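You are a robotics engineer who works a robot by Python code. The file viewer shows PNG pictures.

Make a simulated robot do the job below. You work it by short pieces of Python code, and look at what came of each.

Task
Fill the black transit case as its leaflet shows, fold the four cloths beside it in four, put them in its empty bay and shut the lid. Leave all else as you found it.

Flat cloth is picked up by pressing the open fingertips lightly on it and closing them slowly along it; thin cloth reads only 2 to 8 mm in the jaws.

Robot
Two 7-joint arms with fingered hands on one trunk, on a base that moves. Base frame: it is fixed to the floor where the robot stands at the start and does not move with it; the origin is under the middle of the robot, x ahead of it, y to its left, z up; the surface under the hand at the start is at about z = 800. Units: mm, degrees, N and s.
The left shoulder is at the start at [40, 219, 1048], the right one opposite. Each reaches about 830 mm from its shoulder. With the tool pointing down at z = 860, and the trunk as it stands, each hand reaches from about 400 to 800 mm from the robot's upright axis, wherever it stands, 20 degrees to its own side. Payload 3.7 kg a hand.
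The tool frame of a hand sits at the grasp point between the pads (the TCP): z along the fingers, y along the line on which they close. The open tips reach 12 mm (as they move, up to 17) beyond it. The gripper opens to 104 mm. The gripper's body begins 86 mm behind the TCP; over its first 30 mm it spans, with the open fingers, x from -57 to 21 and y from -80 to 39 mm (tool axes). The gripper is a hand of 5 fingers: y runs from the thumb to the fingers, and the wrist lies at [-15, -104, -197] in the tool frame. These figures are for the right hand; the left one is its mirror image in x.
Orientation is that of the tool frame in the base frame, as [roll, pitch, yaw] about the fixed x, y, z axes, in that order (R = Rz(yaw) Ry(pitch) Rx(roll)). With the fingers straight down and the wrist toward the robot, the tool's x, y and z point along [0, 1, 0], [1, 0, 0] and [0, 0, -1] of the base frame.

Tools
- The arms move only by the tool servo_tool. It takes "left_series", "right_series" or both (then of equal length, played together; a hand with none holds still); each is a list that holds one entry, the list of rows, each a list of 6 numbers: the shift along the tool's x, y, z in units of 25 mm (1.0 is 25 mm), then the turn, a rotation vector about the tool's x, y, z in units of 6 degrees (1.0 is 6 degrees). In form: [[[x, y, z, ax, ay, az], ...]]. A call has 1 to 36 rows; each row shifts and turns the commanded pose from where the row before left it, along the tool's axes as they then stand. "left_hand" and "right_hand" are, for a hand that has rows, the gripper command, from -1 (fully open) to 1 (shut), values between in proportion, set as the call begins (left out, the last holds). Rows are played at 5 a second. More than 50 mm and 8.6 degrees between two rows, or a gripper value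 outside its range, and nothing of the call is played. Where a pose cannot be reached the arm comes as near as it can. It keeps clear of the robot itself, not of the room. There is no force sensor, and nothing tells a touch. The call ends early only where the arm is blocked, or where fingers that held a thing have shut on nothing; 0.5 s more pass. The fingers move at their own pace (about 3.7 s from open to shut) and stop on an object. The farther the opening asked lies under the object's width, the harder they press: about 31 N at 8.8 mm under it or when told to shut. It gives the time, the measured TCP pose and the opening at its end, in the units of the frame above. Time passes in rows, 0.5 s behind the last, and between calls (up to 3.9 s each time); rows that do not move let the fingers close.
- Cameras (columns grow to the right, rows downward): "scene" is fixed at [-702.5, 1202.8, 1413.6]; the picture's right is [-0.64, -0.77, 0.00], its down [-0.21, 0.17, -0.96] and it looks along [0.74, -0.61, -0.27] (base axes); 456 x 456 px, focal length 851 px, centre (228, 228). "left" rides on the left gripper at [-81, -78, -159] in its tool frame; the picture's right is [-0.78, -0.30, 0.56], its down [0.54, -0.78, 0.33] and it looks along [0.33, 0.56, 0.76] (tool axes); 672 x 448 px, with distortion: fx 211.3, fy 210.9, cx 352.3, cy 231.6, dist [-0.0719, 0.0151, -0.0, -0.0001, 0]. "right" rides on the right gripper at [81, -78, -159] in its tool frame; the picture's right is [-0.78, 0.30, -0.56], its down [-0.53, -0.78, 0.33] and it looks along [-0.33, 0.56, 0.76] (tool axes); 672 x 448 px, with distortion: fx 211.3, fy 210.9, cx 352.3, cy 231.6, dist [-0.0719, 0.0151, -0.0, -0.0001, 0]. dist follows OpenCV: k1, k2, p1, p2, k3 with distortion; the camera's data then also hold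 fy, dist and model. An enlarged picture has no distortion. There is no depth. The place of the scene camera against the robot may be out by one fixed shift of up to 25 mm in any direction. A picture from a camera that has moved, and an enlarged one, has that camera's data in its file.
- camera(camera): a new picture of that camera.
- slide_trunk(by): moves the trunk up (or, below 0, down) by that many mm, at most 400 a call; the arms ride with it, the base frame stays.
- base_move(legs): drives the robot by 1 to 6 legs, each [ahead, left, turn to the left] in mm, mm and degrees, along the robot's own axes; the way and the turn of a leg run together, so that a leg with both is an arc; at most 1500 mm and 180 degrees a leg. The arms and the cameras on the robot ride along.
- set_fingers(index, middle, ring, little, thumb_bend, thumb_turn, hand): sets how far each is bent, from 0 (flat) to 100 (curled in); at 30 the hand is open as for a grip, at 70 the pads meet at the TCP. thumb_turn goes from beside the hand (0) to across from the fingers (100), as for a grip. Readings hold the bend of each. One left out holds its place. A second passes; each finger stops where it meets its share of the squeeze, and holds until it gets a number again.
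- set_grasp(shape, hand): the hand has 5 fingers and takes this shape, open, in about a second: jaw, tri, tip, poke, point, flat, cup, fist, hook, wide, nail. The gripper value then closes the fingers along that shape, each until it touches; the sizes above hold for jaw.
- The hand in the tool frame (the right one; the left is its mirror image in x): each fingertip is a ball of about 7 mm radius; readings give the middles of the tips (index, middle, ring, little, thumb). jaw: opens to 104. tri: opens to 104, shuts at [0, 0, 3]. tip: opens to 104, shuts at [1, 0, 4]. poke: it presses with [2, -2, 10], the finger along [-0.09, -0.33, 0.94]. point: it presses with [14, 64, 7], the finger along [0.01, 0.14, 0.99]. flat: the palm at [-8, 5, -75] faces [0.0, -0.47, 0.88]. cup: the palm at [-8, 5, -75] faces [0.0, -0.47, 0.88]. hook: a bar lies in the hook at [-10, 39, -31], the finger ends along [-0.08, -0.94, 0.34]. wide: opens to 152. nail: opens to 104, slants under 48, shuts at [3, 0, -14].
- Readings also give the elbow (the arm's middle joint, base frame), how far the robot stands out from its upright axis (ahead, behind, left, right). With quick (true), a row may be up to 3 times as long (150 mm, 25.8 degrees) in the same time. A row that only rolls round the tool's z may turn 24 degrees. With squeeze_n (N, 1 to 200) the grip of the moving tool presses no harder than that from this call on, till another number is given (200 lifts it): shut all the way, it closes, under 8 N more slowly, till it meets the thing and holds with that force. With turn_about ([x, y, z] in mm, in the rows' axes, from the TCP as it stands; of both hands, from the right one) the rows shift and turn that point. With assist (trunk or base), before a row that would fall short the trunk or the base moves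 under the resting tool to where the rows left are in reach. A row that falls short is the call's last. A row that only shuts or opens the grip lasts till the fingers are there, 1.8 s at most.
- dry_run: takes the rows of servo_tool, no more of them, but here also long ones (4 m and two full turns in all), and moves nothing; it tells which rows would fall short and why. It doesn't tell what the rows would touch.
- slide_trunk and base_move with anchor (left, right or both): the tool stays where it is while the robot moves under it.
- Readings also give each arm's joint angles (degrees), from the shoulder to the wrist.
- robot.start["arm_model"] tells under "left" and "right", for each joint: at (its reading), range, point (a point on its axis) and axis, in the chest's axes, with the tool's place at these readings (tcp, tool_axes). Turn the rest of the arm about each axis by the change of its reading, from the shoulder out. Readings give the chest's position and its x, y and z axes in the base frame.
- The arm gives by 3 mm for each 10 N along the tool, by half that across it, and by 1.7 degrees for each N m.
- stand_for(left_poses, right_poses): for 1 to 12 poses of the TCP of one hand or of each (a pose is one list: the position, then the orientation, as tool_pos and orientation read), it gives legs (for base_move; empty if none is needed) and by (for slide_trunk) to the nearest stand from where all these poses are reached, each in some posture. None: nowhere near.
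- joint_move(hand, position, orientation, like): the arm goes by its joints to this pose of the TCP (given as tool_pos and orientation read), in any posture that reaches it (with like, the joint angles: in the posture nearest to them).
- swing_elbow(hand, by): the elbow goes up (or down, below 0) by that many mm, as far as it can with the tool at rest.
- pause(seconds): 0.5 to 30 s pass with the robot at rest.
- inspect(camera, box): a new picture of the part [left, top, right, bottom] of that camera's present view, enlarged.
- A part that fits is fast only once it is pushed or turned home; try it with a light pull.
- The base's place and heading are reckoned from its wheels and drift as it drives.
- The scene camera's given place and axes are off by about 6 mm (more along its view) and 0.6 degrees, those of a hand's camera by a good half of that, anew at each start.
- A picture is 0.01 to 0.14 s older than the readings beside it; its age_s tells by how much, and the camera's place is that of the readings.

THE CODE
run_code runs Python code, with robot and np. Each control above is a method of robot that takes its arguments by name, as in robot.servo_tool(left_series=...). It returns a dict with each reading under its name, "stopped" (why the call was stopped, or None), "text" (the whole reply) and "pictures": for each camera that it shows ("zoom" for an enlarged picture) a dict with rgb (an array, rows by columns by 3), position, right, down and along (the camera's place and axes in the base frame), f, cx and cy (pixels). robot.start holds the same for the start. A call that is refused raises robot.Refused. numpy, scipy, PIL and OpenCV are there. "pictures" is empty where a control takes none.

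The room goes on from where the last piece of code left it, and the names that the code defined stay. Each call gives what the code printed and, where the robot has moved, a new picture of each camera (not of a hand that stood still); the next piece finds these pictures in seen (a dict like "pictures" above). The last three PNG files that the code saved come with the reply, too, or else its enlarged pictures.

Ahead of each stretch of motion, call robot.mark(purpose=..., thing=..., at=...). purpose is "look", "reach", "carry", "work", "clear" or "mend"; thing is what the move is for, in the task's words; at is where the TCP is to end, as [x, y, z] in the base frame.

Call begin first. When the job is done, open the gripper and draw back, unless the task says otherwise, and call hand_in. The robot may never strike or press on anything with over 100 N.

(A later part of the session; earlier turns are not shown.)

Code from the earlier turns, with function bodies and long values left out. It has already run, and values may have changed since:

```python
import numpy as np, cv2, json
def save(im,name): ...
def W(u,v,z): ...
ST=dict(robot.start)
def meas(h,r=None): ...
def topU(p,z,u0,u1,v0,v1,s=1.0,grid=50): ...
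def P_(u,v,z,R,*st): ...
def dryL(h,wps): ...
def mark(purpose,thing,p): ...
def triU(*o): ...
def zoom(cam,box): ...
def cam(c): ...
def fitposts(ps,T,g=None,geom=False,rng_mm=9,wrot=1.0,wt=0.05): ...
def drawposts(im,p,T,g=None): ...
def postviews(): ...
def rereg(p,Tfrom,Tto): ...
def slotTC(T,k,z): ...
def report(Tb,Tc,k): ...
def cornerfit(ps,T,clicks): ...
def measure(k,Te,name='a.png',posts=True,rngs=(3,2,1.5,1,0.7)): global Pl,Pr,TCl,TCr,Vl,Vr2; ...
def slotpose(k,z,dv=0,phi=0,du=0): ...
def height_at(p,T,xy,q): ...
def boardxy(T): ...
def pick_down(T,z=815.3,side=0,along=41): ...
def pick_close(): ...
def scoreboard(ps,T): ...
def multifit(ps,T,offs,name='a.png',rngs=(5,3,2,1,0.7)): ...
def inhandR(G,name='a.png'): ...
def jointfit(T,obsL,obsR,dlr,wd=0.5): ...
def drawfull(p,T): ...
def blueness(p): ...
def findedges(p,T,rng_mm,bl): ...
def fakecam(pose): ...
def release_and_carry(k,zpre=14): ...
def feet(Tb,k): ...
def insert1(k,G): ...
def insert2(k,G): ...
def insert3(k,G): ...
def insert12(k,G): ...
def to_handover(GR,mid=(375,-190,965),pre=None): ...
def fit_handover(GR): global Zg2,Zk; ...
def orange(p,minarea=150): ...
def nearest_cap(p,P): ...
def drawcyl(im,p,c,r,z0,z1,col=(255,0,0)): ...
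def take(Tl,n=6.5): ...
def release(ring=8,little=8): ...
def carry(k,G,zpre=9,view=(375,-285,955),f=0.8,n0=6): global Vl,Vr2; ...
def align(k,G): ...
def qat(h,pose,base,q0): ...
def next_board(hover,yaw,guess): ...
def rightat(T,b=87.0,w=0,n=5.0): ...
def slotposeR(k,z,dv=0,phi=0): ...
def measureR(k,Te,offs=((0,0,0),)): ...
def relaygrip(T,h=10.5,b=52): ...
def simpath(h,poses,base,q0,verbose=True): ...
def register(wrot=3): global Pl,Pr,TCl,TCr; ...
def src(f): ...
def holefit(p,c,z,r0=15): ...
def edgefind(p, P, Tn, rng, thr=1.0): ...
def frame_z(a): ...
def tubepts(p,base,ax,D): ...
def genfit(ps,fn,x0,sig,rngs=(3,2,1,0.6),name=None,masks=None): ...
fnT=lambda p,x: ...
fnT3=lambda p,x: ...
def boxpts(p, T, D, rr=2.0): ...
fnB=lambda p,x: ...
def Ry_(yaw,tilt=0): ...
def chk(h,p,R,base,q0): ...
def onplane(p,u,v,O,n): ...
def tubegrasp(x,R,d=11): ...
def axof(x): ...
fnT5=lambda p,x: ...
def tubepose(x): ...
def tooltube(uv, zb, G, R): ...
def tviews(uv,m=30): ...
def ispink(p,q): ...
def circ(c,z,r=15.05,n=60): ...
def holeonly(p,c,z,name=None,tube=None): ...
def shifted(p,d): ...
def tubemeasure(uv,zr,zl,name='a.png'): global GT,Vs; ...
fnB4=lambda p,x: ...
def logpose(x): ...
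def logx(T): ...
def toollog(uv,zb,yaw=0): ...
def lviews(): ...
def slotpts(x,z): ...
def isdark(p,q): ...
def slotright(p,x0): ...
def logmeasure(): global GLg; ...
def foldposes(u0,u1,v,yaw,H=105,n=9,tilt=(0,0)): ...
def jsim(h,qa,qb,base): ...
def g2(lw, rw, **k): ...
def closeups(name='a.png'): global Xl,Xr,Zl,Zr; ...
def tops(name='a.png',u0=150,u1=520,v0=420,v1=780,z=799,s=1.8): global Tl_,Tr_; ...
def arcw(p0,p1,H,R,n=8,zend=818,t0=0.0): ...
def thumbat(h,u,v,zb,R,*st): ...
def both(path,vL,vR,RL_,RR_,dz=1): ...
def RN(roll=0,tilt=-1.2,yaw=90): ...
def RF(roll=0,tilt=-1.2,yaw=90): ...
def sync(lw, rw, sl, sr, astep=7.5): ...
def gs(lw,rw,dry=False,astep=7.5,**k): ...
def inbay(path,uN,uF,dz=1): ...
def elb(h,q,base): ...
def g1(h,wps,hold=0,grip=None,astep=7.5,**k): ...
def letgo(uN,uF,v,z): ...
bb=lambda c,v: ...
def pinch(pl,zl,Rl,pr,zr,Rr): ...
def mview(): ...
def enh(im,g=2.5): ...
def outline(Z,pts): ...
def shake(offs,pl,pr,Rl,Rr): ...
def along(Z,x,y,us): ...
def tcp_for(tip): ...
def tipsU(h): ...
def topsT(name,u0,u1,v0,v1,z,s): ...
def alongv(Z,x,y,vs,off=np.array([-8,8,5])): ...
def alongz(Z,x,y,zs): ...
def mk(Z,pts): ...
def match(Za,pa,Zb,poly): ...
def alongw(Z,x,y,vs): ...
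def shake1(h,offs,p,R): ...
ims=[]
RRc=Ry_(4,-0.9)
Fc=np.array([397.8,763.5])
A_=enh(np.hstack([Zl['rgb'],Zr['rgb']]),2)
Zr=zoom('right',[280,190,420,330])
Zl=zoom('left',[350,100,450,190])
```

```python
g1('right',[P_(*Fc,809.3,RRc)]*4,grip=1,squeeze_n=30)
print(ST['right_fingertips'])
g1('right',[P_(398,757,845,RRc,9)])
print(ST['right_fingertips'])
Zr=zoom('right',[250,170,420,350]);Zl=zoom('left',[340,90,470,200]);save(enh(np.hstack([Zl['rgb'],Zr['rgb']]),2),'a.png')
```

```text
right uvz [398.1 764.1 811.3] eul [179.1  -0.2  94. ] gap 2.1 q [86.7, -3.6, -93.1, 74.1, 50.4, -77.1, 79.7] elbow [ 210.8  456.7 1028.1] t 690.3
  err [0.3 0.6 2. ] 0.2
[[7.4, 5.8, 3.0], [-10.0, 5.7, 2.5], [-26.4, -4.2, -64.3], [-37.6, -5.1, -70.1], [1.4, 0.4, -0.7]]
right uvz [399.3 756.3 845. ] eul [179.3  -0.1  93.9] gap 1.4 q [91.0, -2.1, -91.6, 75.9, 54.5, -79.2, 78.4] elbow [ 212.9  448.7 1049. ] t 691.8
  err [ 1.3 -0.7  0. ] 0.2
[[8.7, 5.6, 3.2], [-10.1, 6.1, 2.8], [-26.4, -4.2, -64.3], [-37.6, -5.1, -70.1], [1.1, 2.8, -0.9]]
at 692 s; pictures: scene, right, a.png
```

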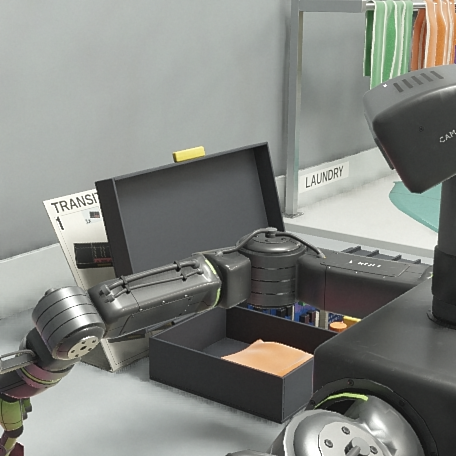

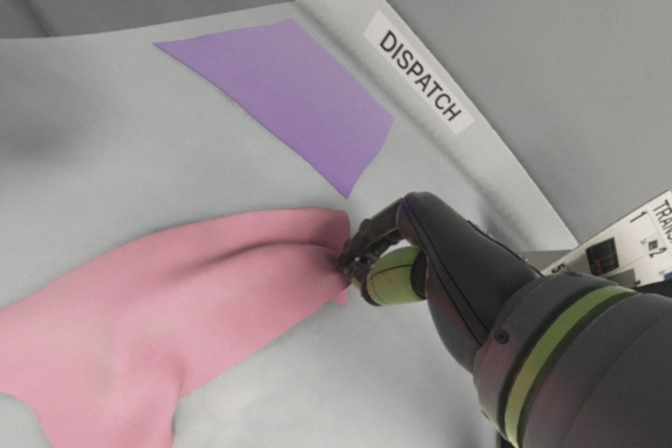

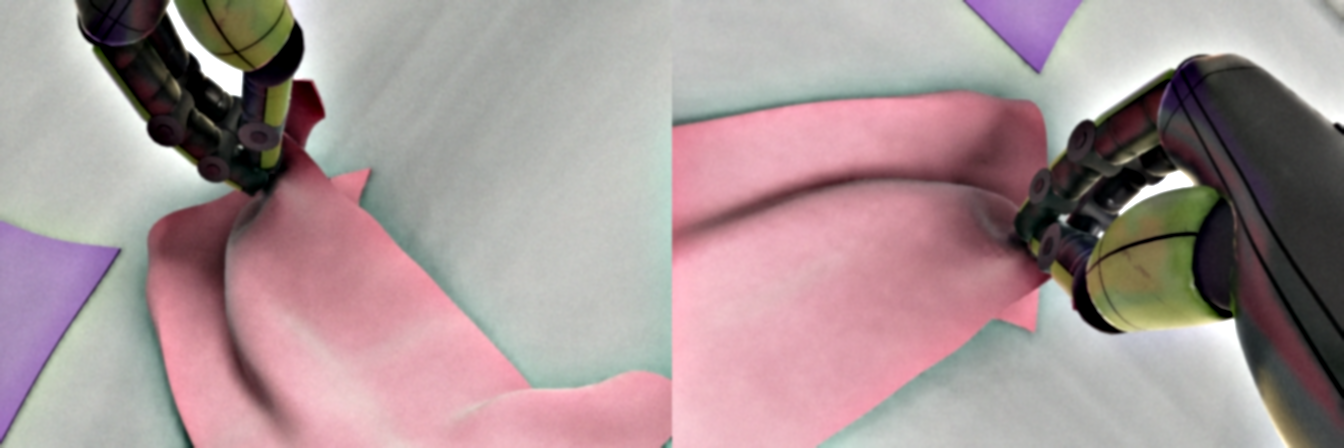

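```python
lw=[P_(290,930,900,RN(0,0,35),16),P_(295,880,880,RN(0,-1,38),16)]
rw=[P_(398,700,862,RRc,16),P_(392,625,862,RRc,16)]
gs(lw,rw,dry=True)
gs(lw,rw,lg=0.15)
print(ST['right_fingertips'])
tops('a.png',u0=190,u1=520,v0=560,v1=920,z=802,s=1.85)
Zl=zoom('left',[330,60,600,330]);Zr=zoom('right',[0,100,400,448]);save(enh(np.hstack([Zl['rgb'],Zr['rgb']]),2),'b.png')
```

```text
9 every row is in reach
left uvz [294.6 879.7 880. ] eul [178.9   0.2  51.7] gap 43.7 q [117.2, 72.6, -114.9, 120.1, 91.8, -49.4, 9.3] elbow [  -2.4 1151.7 1089. ] t 694.3
  err [-0.4 -0.3  0. ] 0.4
right uvz [392.8 624.2 861.7] eul [179.3  -0.2  93.9] gap 1.4 q [92.2, 21.4, -90.1, 98.0, 55.6, -79.7, 76.2] elbow [ 199.3  319.3 1056. ] t 694.3
  err [ 0.8 -0.8 -0.3] 0.3
[[8.7, 5.6, 3.2], [-10.1, 6.1, 2.8], [-26.4, -4.2, -64.3], [-37.6, -5.1, -70.1], [1.1, 2.8, -0.9]]
at 694 s; pictures: scene, right, left, a.png, b.png
```

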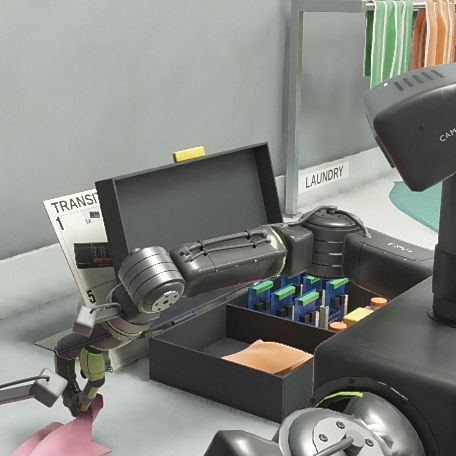

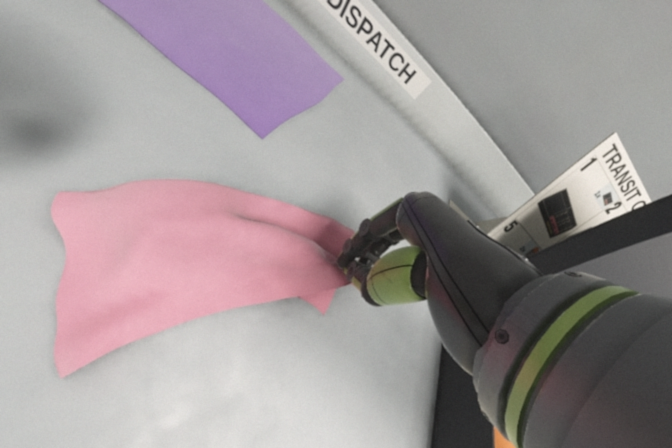

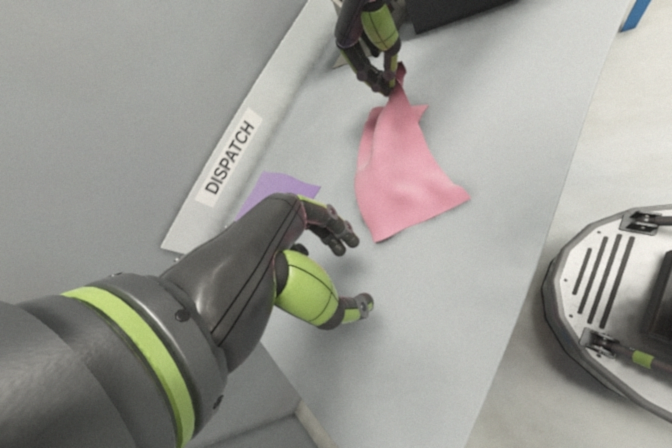

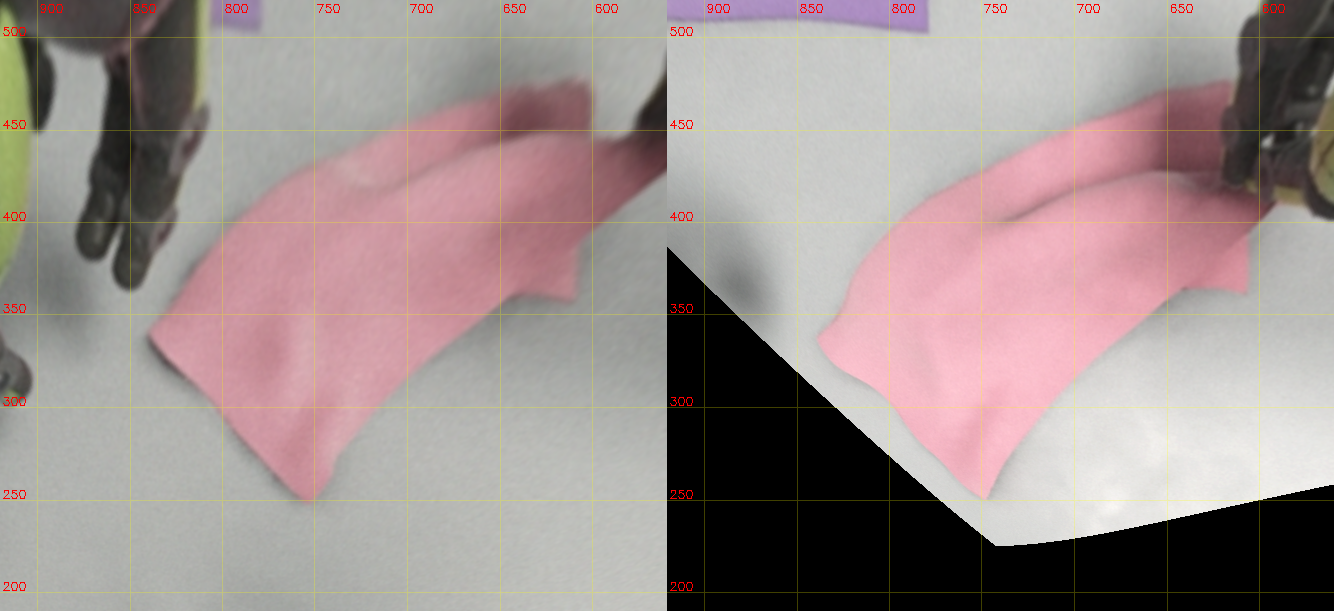

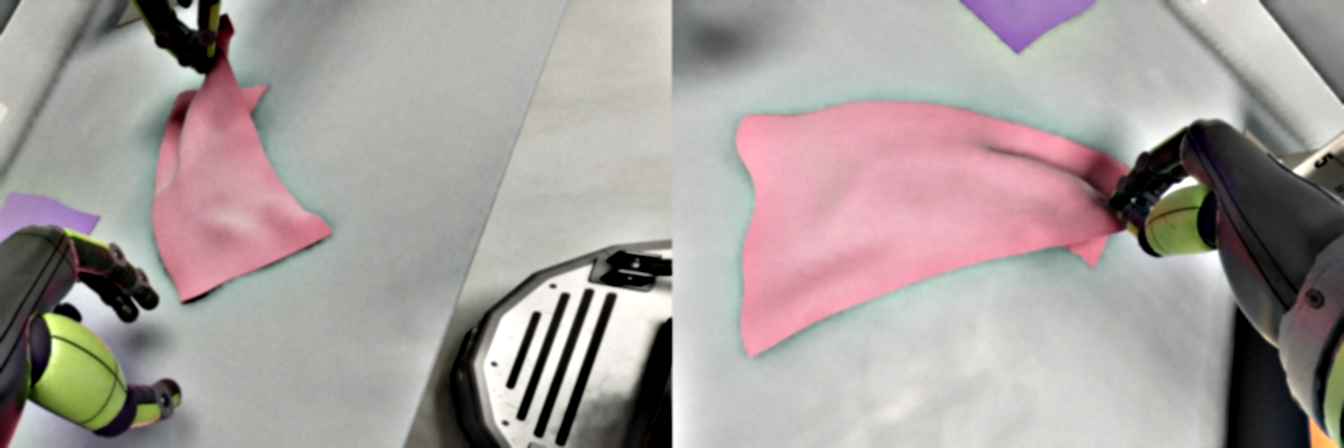

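```python
Z1=zoom('left',[415,160,485,230]);Z2=zoom('left',[365,195,450,255]);Z3=zoom('right',[40,270,190,390]);Z4=zoom('right',[30,170,170,300])
save(enh(np.vstack([np.hstack([Z1['rgb'],Z2['rgb']]),np.hstack([Z3['rgb'],Z4['rgb']])]),4),'a.png')
```

```text
at 694 s; pictures: a.png
```

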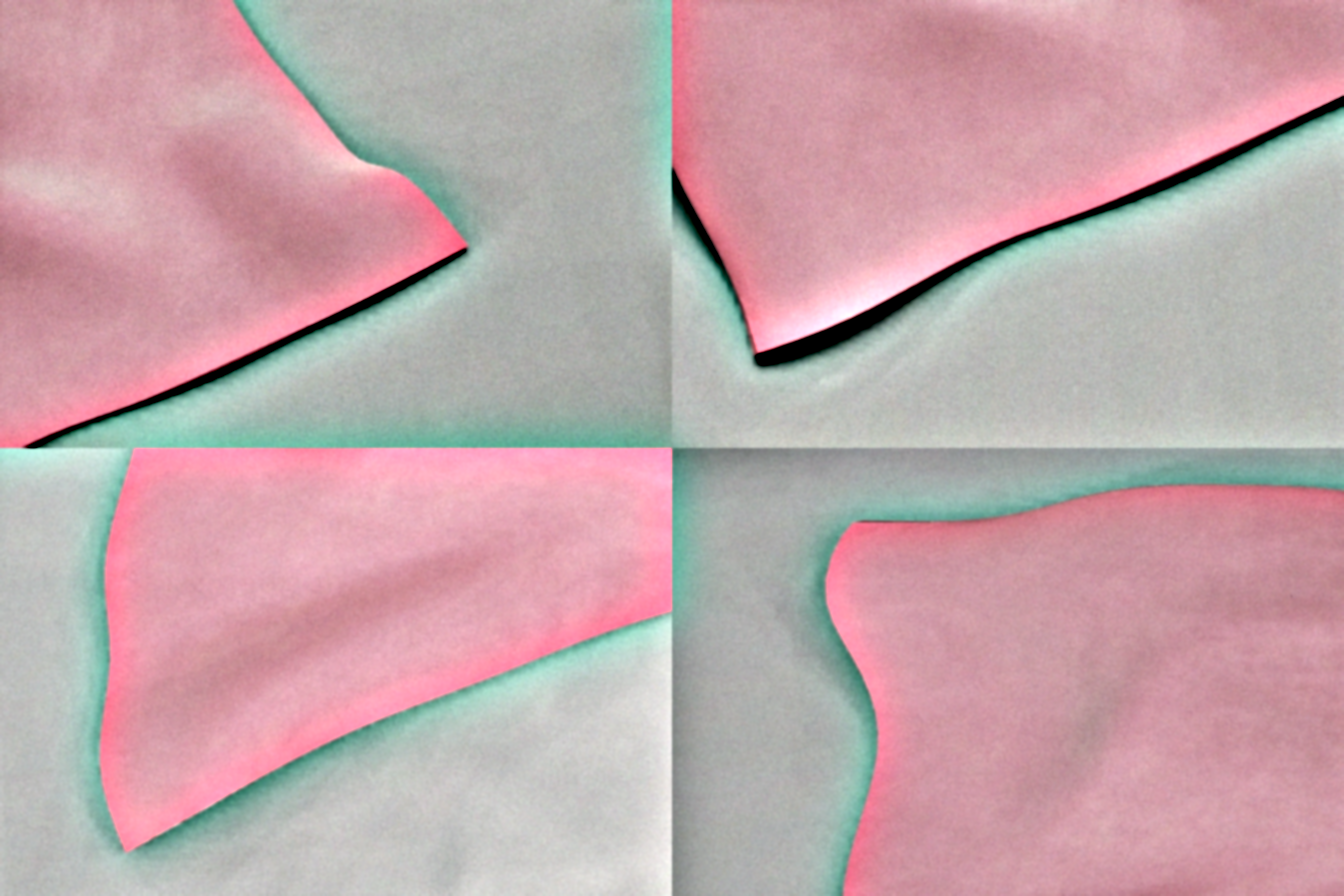

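```python
RLc=RN(0,-1.3,95);Nc=np.array([297.,757.])
wp=[P_(297,805,860,RN(0,-1,72),18),P_(*Nc,828,RLc,16)]
dryL('left',wp)
g1('left',wp,grip=0.23)
Zl=zoom('left',[300,200,450,350])
im=enh(topU(Zl,801,230,380,680,830,4),2).copy()
for t in tipsU('left'): cv2.circle(im,(int((830-t[1])*4),int((380-t[0])*4)),28,(0,0,255),1)
save(im,'a.png')
```

```text
9 every row is in reach
left uvz [297.4 756.4 828. ] eul [178.6  -0.1  -5.3] gap 39.9 q [96.5, 47.5, -103.0, 99.5, 124.4, -55.9, -56.3] elbow [ 121.7 1075.5 1067.9] t 696.6
  err [ 0.4 -0.6  0. ] 0.3
at 697 s; pictures: scene, left, a.png
```

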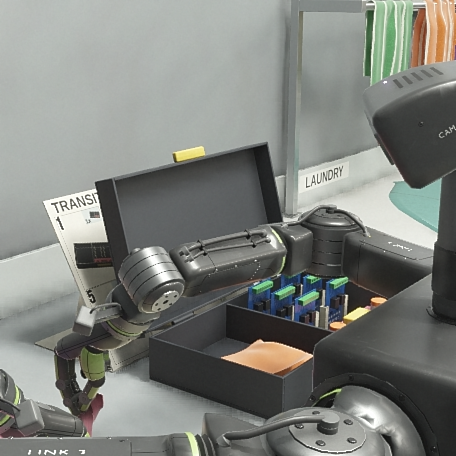

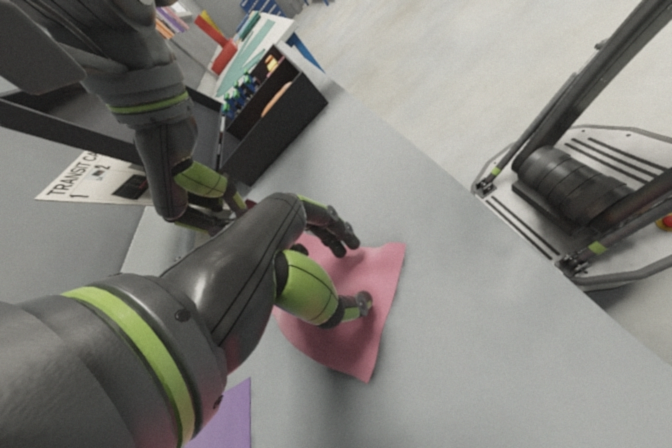

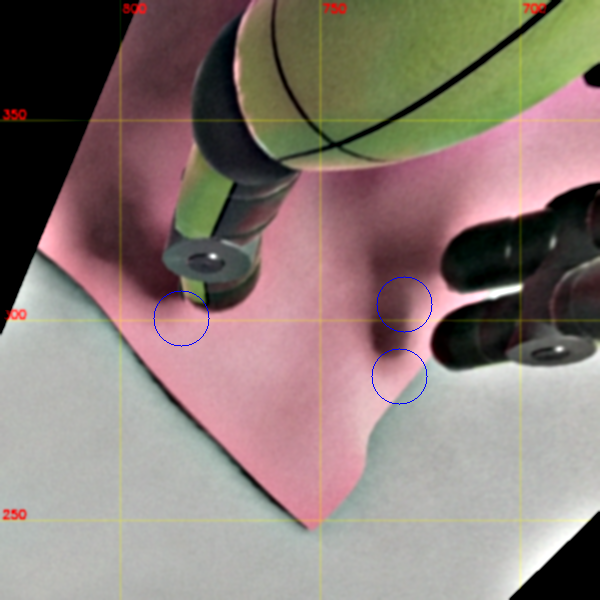

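```python
RLc=RN(0,-1.3,86);Nc=np.array([299.5,759.])
g1('left',[P_(*Nc,816,RLc,8),P_(*Nc,807.3,RLc,4)],hold=1)
print(tipsU('left'))
g1('left',[P_(*Nc,807.5,RLc)]*6+[P_(*Nc,808.7,RLc)]*5,grip=1,squeeze_n=30)
print(ST['left_fingertips'])
Zl=zoom('left',[300,200,450,350]);A_=enh(Zl['rgb'],2)
g1('left',[P_(*(Nc+[2,0]),858,RLc,10)])
print(ST['left_fingertips'])
Zl=zoom('left',[280,200,450,380]);Zr=zoom('right',[40,170,400,400]);save(np.hstack([A_,enh(Zl['rgb'],2)]),'a.png');save(enh(Zr['rgb'],2),'b.png')
```

```text
left uvz [299.8 758.7 809.7] eul [178.9  -0.3   3.9] gap 40.0 q [96.2, 49.2, -106.6, 102.8, 118.3, -47.4, -46.6] elbow [ 115.2 1082.4 1069. ] t 697.9
  err [ 0.3 -0.3  2.4] 0.4
[array([292.6, 731. , 805.9]), array([310.5, 732.5, 806.3]), array([298.1, 787.1, 806.2])]
left uvz [300.3 758.3 810.3] eul [178.7  -0.3   3.9] gap 0.0 q [96.2, 49.2, -106.4, 102.8, 118.5, -47.4, -46.7] elbow [ 115.5 1083.1 1069.1] t 702.3
  err [ 0.8 -0.7  1.6] 0.3
[[-6.4, 4.9, 4.0], [8.8, 1.2, 4.6], [25.4, -3.5, -65.2], [37.1, -5.3, -69.6], [-0.5, -4.9, 3.0]]
left uvz [301.4 758.5 858.4] eul [178.9  -0.2   3.9] gap 0.0 q [100.3, 49.7, -102.9, 103.1, 120.5, -53.2, -43.8] elbow [ 111.4 1084.2 1085.8] t 703.7
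  err [-0.1 -0.5  0.4] 0.3
[[-6.5, 5.7, 3.6], [8.8, 1.2, 4.6], [25.4, -3.5, -65.2], [37.1, -5.3, -69.6], [-0.7, -5.4, 2.9]]
at 704 s; pictures: scene, left, a.png, b.png
```

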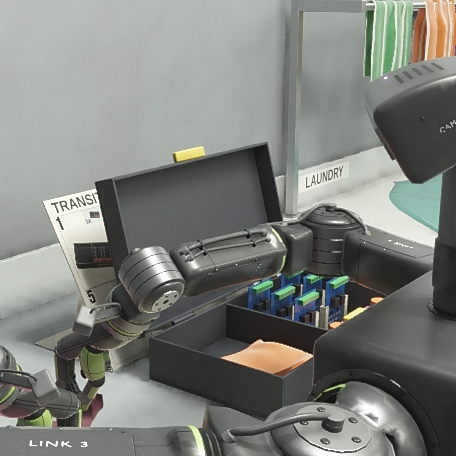

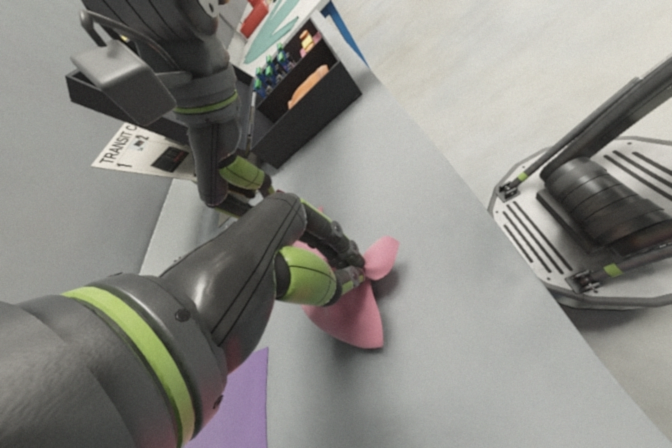

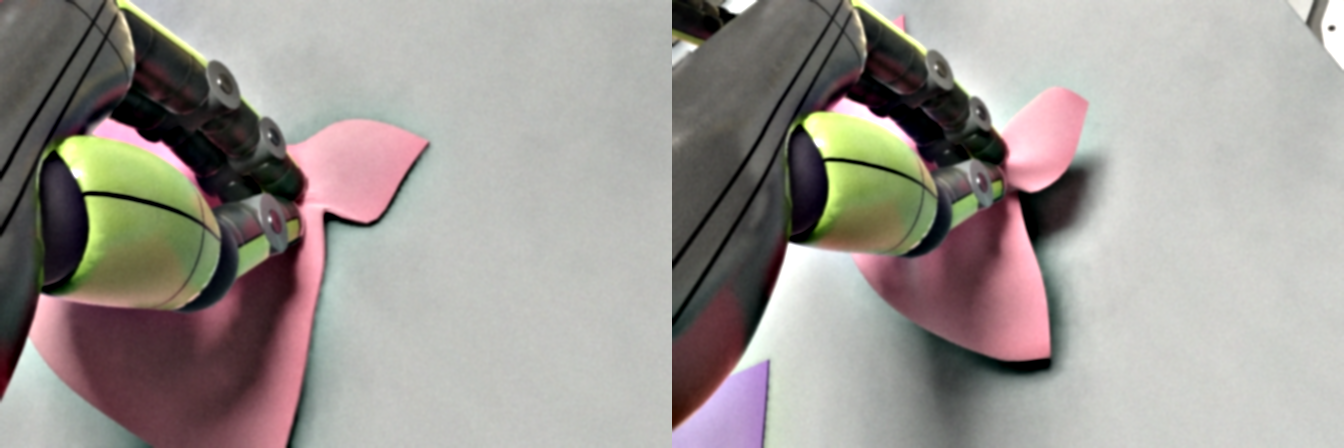

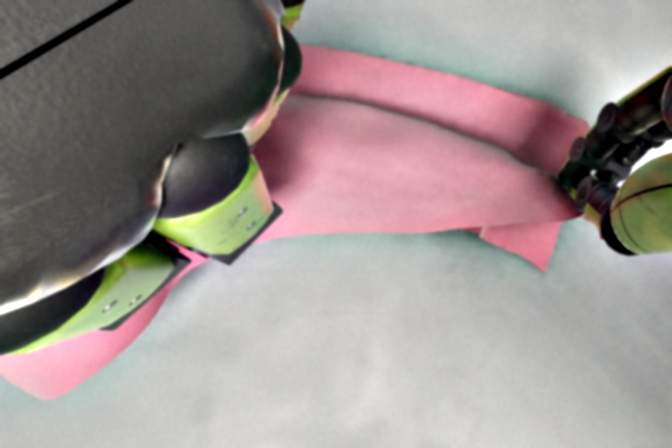

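```python
RLc2=RN(0,-1,88);RRc2=Ry_(0,-0.9)
lw=[P_(345,750,930,RLc2,22),P_(430,725,1015,RLc2,24),P_(490,705,1085,RLc2,24)]
rw=[P_(412,597,932,RRc,22),P_(455,560,1016,Ry_(2,-0.9),24),P_(490,537,1085,RRc2,24)]
gs(lw,rw,dry=True)
gs(lw,rw,hold=5)
print(ST['right_fingertips'])
a=cam('left');b=cam('right');save(np.hstack([a['rgb'],b['rgb']]),'a.png')
Zs=zoom('scene',[0,230,226,456]);save(enh(Zs['rgb'],2),'b.png')
```

```text
14 left hand would fall short: row 13, 14 (row 13: the arm is stretched; short by 19.0 mm and 0.0 degrees; the last pose is in reach with the trunk moved by 150.0 mm; with assist the robot looks for a place from which the rows are in reach)
left uvz [ 463.4  711.7 1053.6] eul [179.2   0.    2. ] gap 0.0 q [109.4, -1.2, -91.6, 4.7, 131.7, -100.1, -72.0] elbow [ 194.3  828.7 1155. ] t 706.9
  err [-26.6   6.7 -31.4] 0.2
right uvz [ 482.3  541.8 1067.3] eul [178.9  -0.1  90.7] gap 0.8 q [108.6, 19.7, -79.4, 66.6, 71.9, -85.8, 45.5] elbow [ 185.1  329.  1151.1] t 706.9
  err [ -7.7   4.8 -17.7] 0.7
[[8.7, 5.6, 3.2], [-10.1, 6.1, 2.8], [-26.4, -4.2, -64.3], [-37.6, -5.1, -70.1], [2.0, 2.0, -1.5]]
at 708 s; pictures: scene, right, left, a.png, b.png
```

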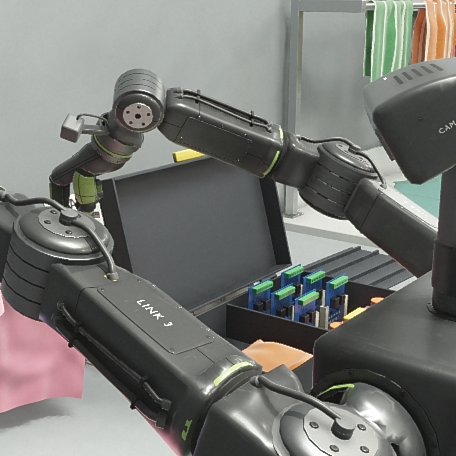

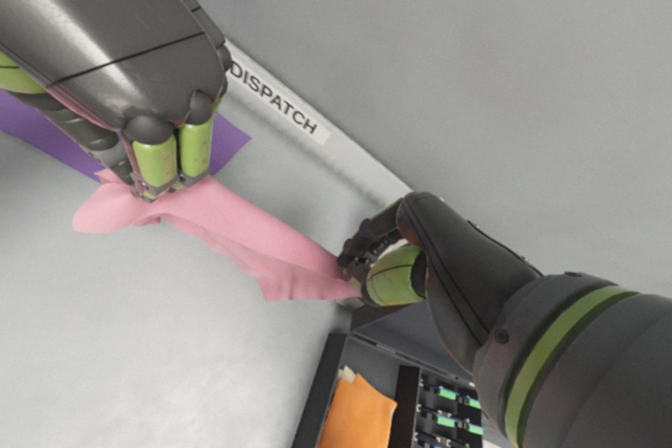

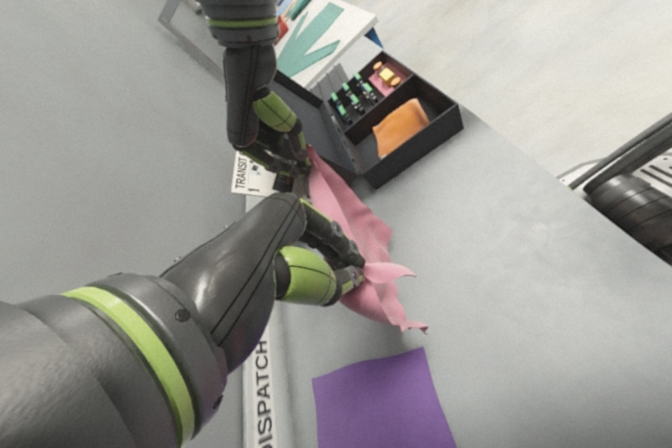

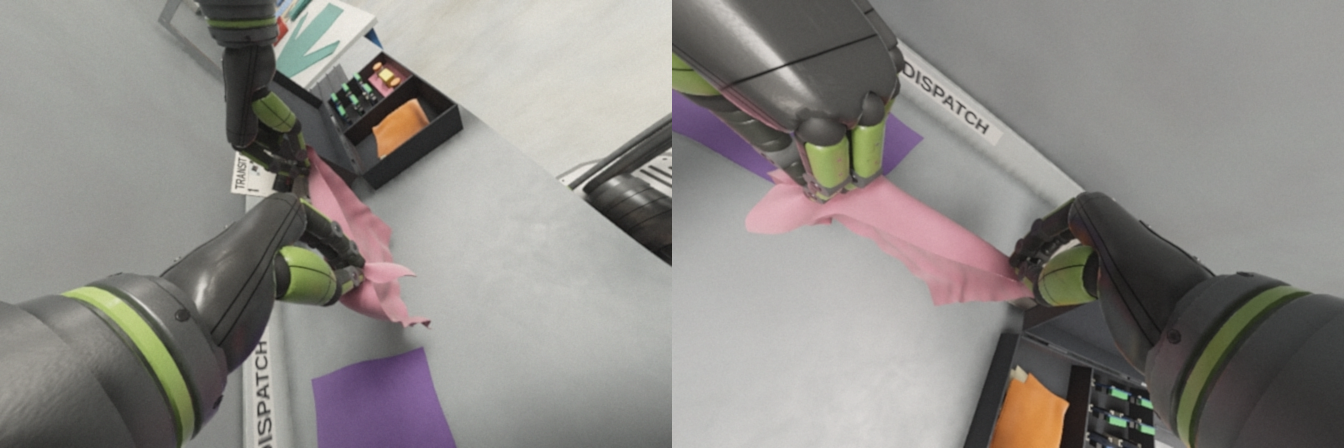

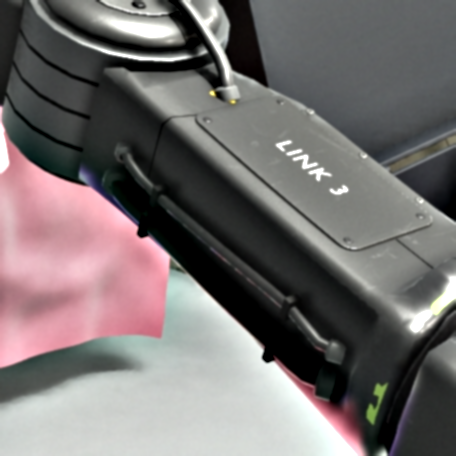

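```python
CMD={'left':meas('left'),'right':meas('right')}
Zr=zoom('right',[130,190,370,330]);Zl=zoom('left',[335,190,450,345]);Zs=zoom('scene',[0,300,130,430])
save(enh(np.hstack([Zl['rgb'],Zr['rgb']]),2),'a.png');save(enh(Zs['rgb'],2),'b.png')
b=cam('right');a=cam('left')
Zc=dict(Zs);Zc['position']=Zs['position']+W(5,14,-3)
print(triU((b,264,302),(a,391,232)),triU((b,160,220),(a,428,326)))
```

```text
(array([472.9, 556.4, 812.7]), [3.7, 3.7]) (array([489.9, 758.5, 836.4]), [11.2, 11.2])
at 710 s; pictures: a.png, b.png
```

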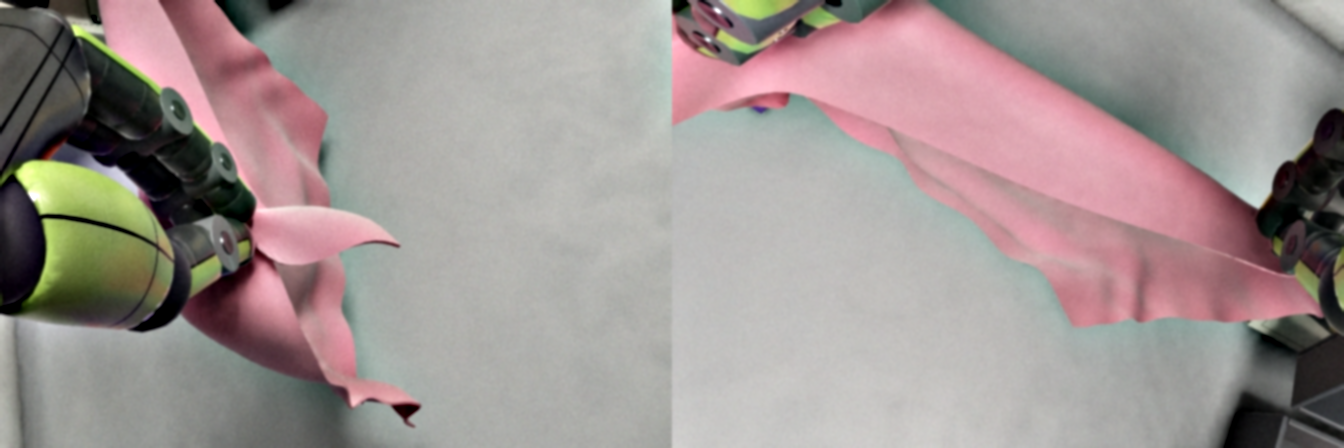

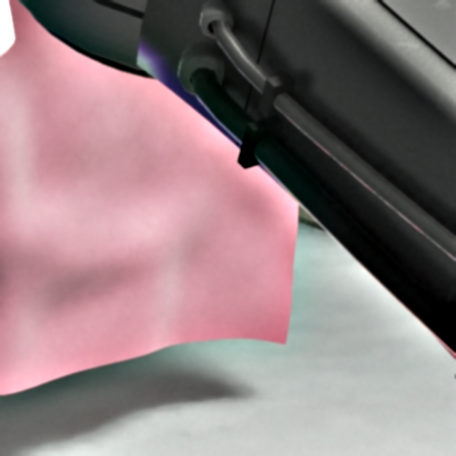

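```python
def laypath(uend=243):
    pa=[(520,1064,28,20),(505,1040,26,20),(455,1021,20,22),(392,976,12,24),(322,906,6,24),(268,850,4,20),(uend,823,4,12)]
    return [P_(u,708,z,RN(r,-1,86),s) for u,z,r,s in pa],[P_(u,538,z+1,RRc2,s) for u,z,r,s in pa]
lw,rw=laypath()
gs(lw,rw,dry=True)
```

```text
26 every row is in reach
at 710 s; pictures: scene
```

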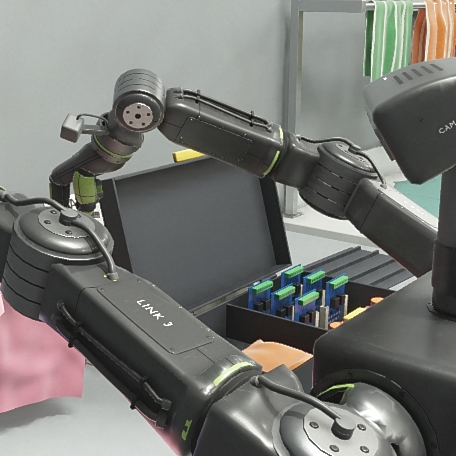

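```python
pa=[(518,1064,28,20),(503,1040,26,20),(455,1021,20,22),(392,976,12,24),(322,906,6,24),(268,850,4,20),(243,824,4,12)]
lw=[P_(u,699,z,RN(r,-1,86),s) for u,z,r,s in pa];rw=[P_(u,529,z+1,RRc2,s) for u,z,r,s in pa]
mark('mend','pink cloth',(243,529,825))
gs(lw,rw)
tops('a.png',u0=170,u1=540,v0=440,v1=820,z=801,s=1.75)
```

```text
left uvz [241.6 699.3 822.9] eul [178.9  -4.1   3.8] gap 0.0 q [105.3, 44.9, -114.7, 119.3, 103.1, -35.3, -22.5] elbow [ 125.8 1066.3 1105.8] t 715.5
  err [-1.4  0.3 -1.1] 0.3
right uvz [241.5 529.2 826.2] eul [179.1   0.1  89.7] gap 0.8 q [87.3, 41.3, -94.2, 137.9, 46.5, -92.5, 97.1] elbow [ 148.2  222.7 1037. ] t 715.5
  err [-1.5  0.2  1.2] 0.3
at 716 s; pictures: scene, right, left, a.png
```

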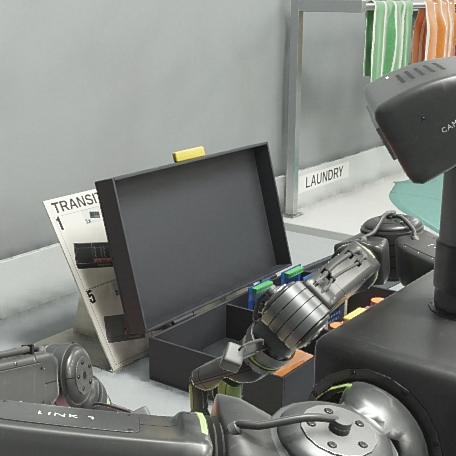

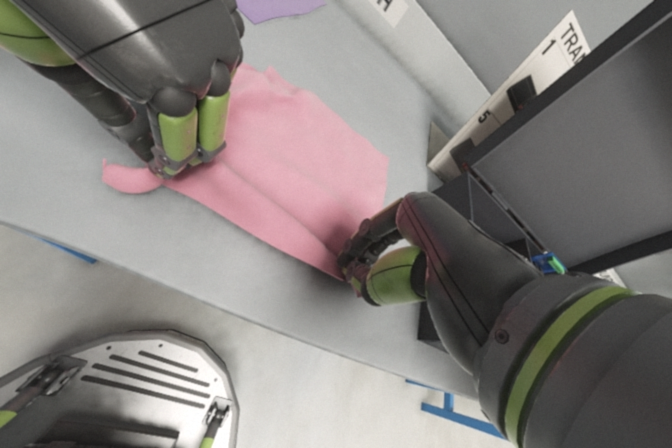

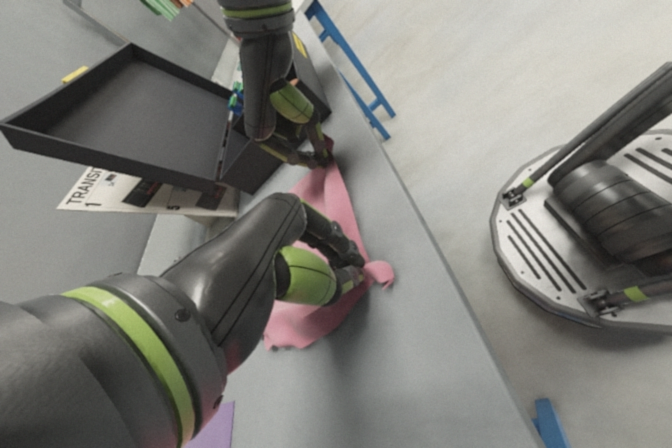

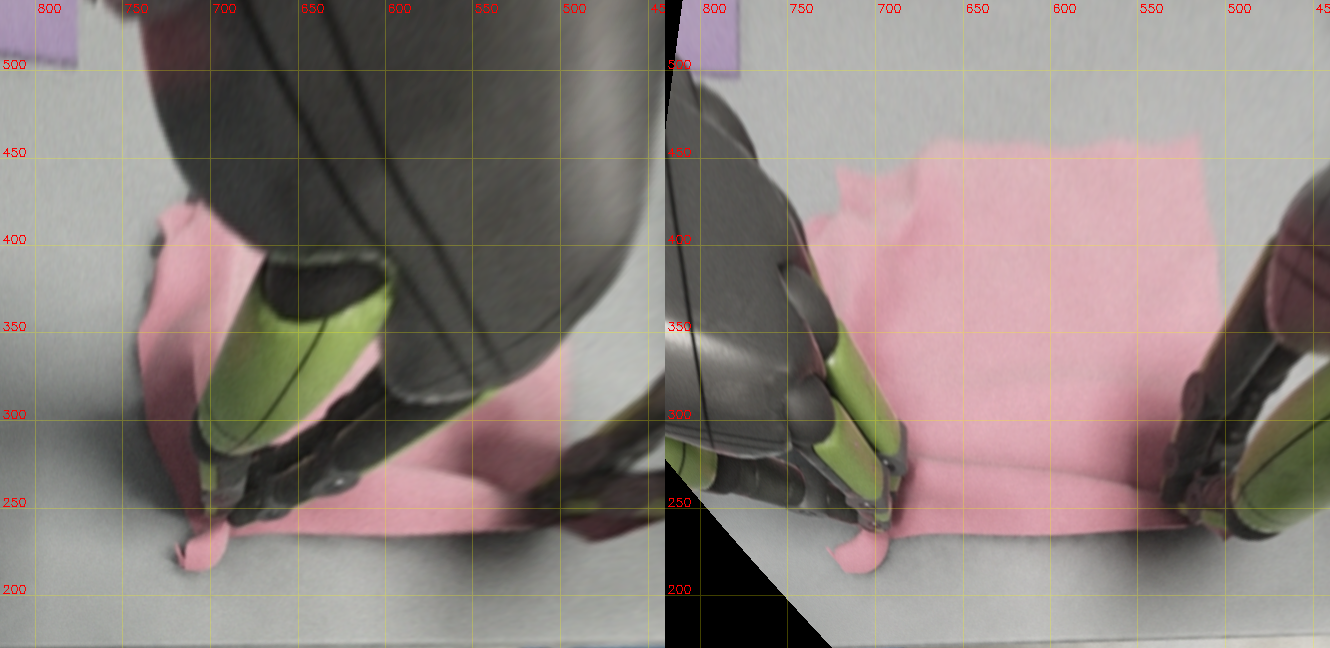

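```python
RLa=RN(4,-1,86)
lw=[P_(240,703,820,RLa)]+[P_(238,712,819,RLa,3)]+[P_(238,716,824,RLa),P_(240,718,850,RLa,12),P_(300,760,910,RN(0,-0.7,45),22),P_(345,765,915,Ry_(-14,-0.7),22)]
rw=[P_(240,527,821,RRc2)]+[P_(232,525,820,RRc2,3)]+[P_(230,525,825,RRc2),P_(232,525,851,RRc2,12),P_(295,505,911,Ry_(6,-0.1),22),P_(345,495,916,Ry_(12,-0.1),22)]
gs(lw,rw,dry=True)
gs(lw,rw,lg=0.08,rg=0.08)
tops('a.png',u0=170,u1=540,v0=440,v1=820,z=801,s=1.75)
Zl=zoom('left',[340,110,640,430]);Zr=zoom('right',[60,120,380,448]);save(enh(np.hstack([Zl['rgb'],Zr['rgb']]),2),'b.png')
```

```text
20 every row is in reach
left uvz [343.4 765.4 913.9] eul [179.1   0.   76. ] gap 48.9 q [125.7, 41.6, -121.9, 116.8, 74.6, -53.1, 67.7] elbow [ 102.7 1052.3 1188.1] t 720.8
  err [-1.6  0.4 -1.1] 0.2
right uvz [344.3 496.  916.9] eul [-179.7    0.1  101.8] gap 48.6 q [96.3, 47.6, -84.9, 116.3, 66.9, -77.2, 59.3] elbow [ 123.9  196.  1078. ] t 720.8
  err [-0.7  1.   0.9] 0.5
at 721 s; pictures: scene, right, left, a.png, b.png
```

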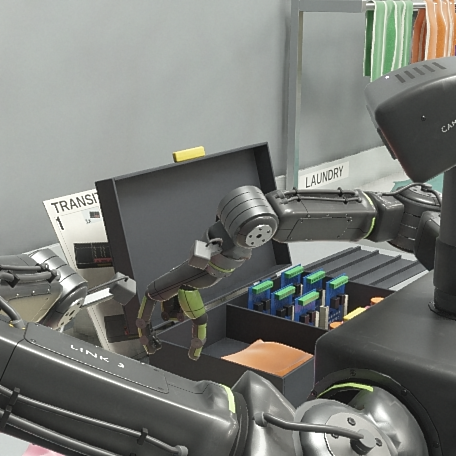

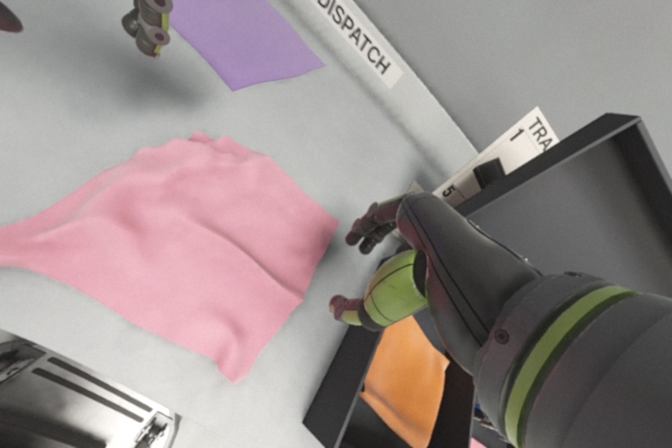

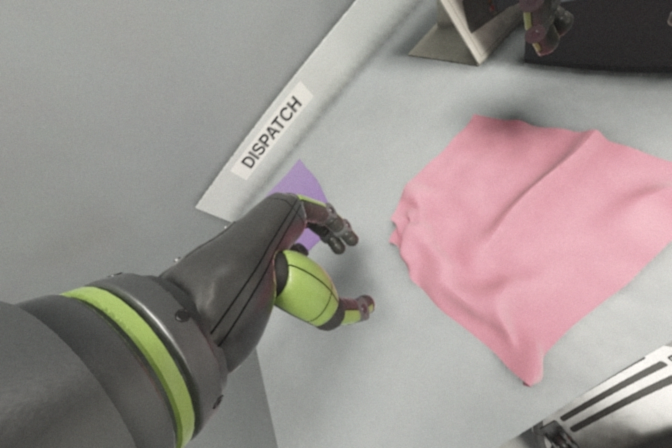

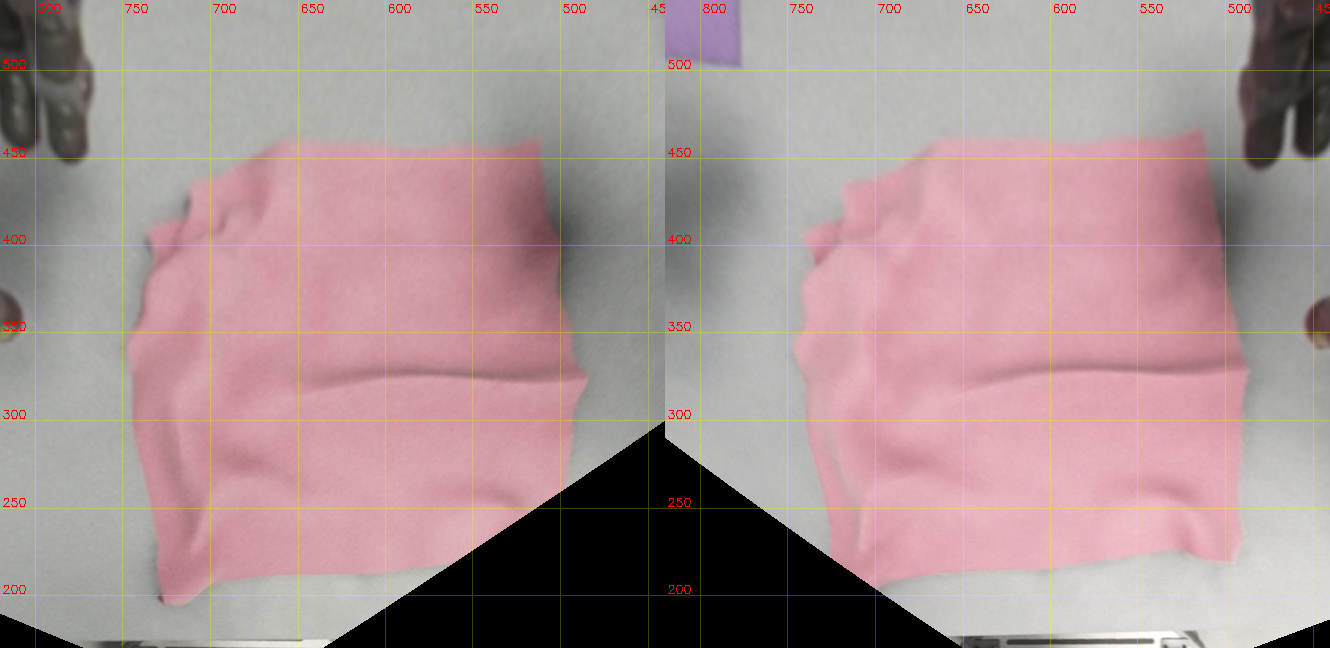

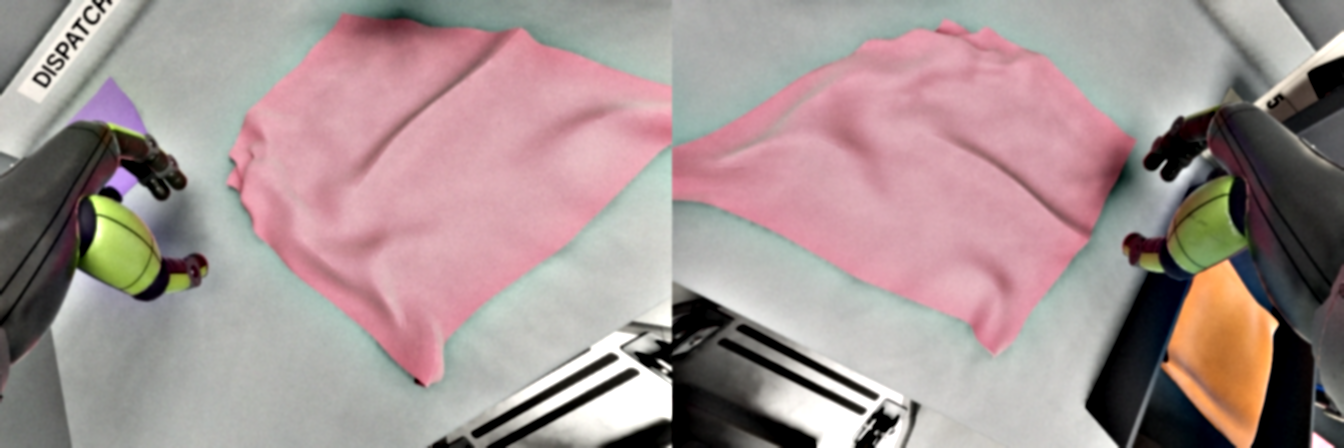

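```python
Z1=zoom('left',[380,180,450,275]);Z2=zoom('right',[125,120,250,190])
save(enh(np.hstack([Z1['rgb'],Z2['rgb']]),2.5),'a.png')
Z3=zoom('left',[385,200,425,255]);Z4=zoom('right',[175,125,240,160])
save(enh(np.hstack([Z3['rgb'],Z4['rgb']]),2.5),'b.png')
```

```text
at 721 s; pictures: a.png, b.png
```

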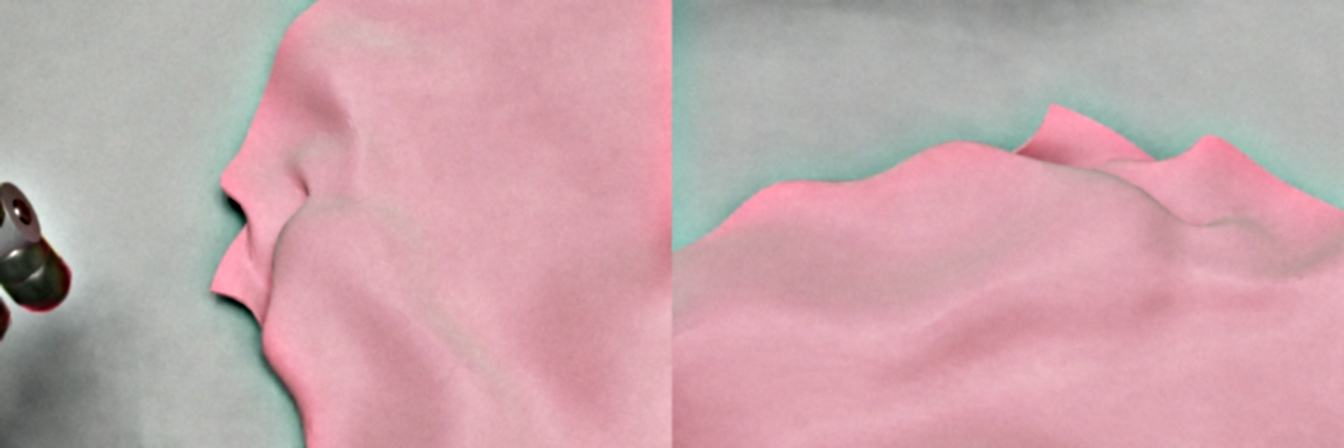

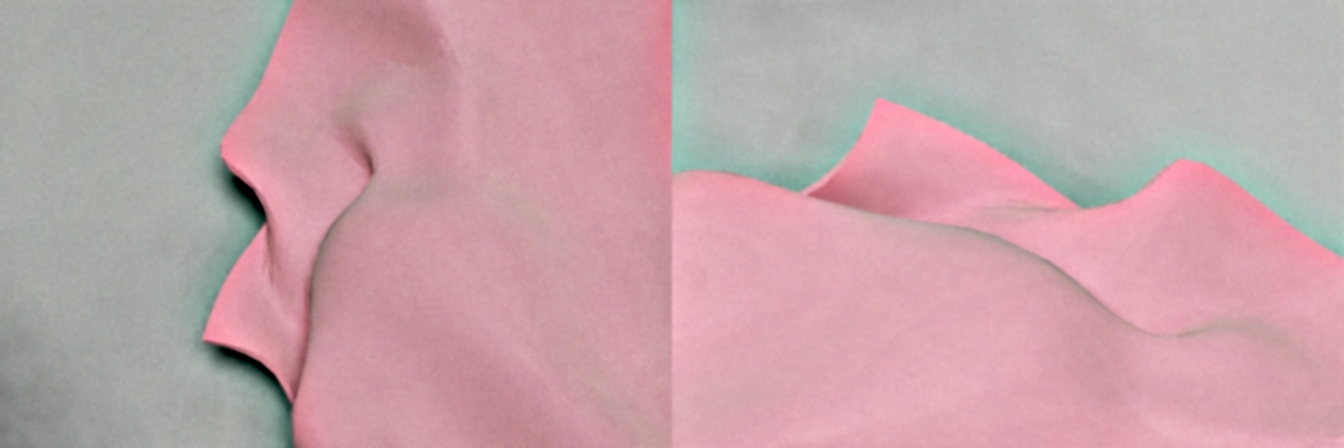

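```python
ya=33;dv=np.array([np.cos(np.radians(ya)),np.sin(np.radians(ya))])
c0=np.array([403.,727.])-23.5*dv
R0=Ry_(ya,-2.2);R1=Ry_(ya,-1.0)
wp=[P_(372,730,870,Ry_(12,-1.5),20),P_(*c0,832,R0,14)]
dryL('left',wp)
g1('left',wp,grip=0.36)
Zl=zoom('left',[290,190,450,350])
im=enh(topU(Zl,803,330,480,640,790,4),2).copy()
for t in tipsU('left'): cv2.circle(im,(int((790-t[1])*4),int((480-t[0])*4)),28,(0,0,255),1)
save(im,'a.png');print(tipsU('left'))
```

```text
8 every row is in reach
left uvz [381.6 715.1 830.8] eul [178.   -0.1 123.1] gap 32.9 q [112.3, 13.4, -122.8, 99.0, 71.9, -77.9, 120.9] elbow [ 188.3  912.6 1160. ] t 723.5
  err [-1.7  0.9 -1.2] 0.2
[array([406.7, 721.3, 827.7]), array([396.7, 736.2, 827.9]), array([361.7, 702.5, 826.4])]
at 724 s; pictures: scene, left, a.png
```

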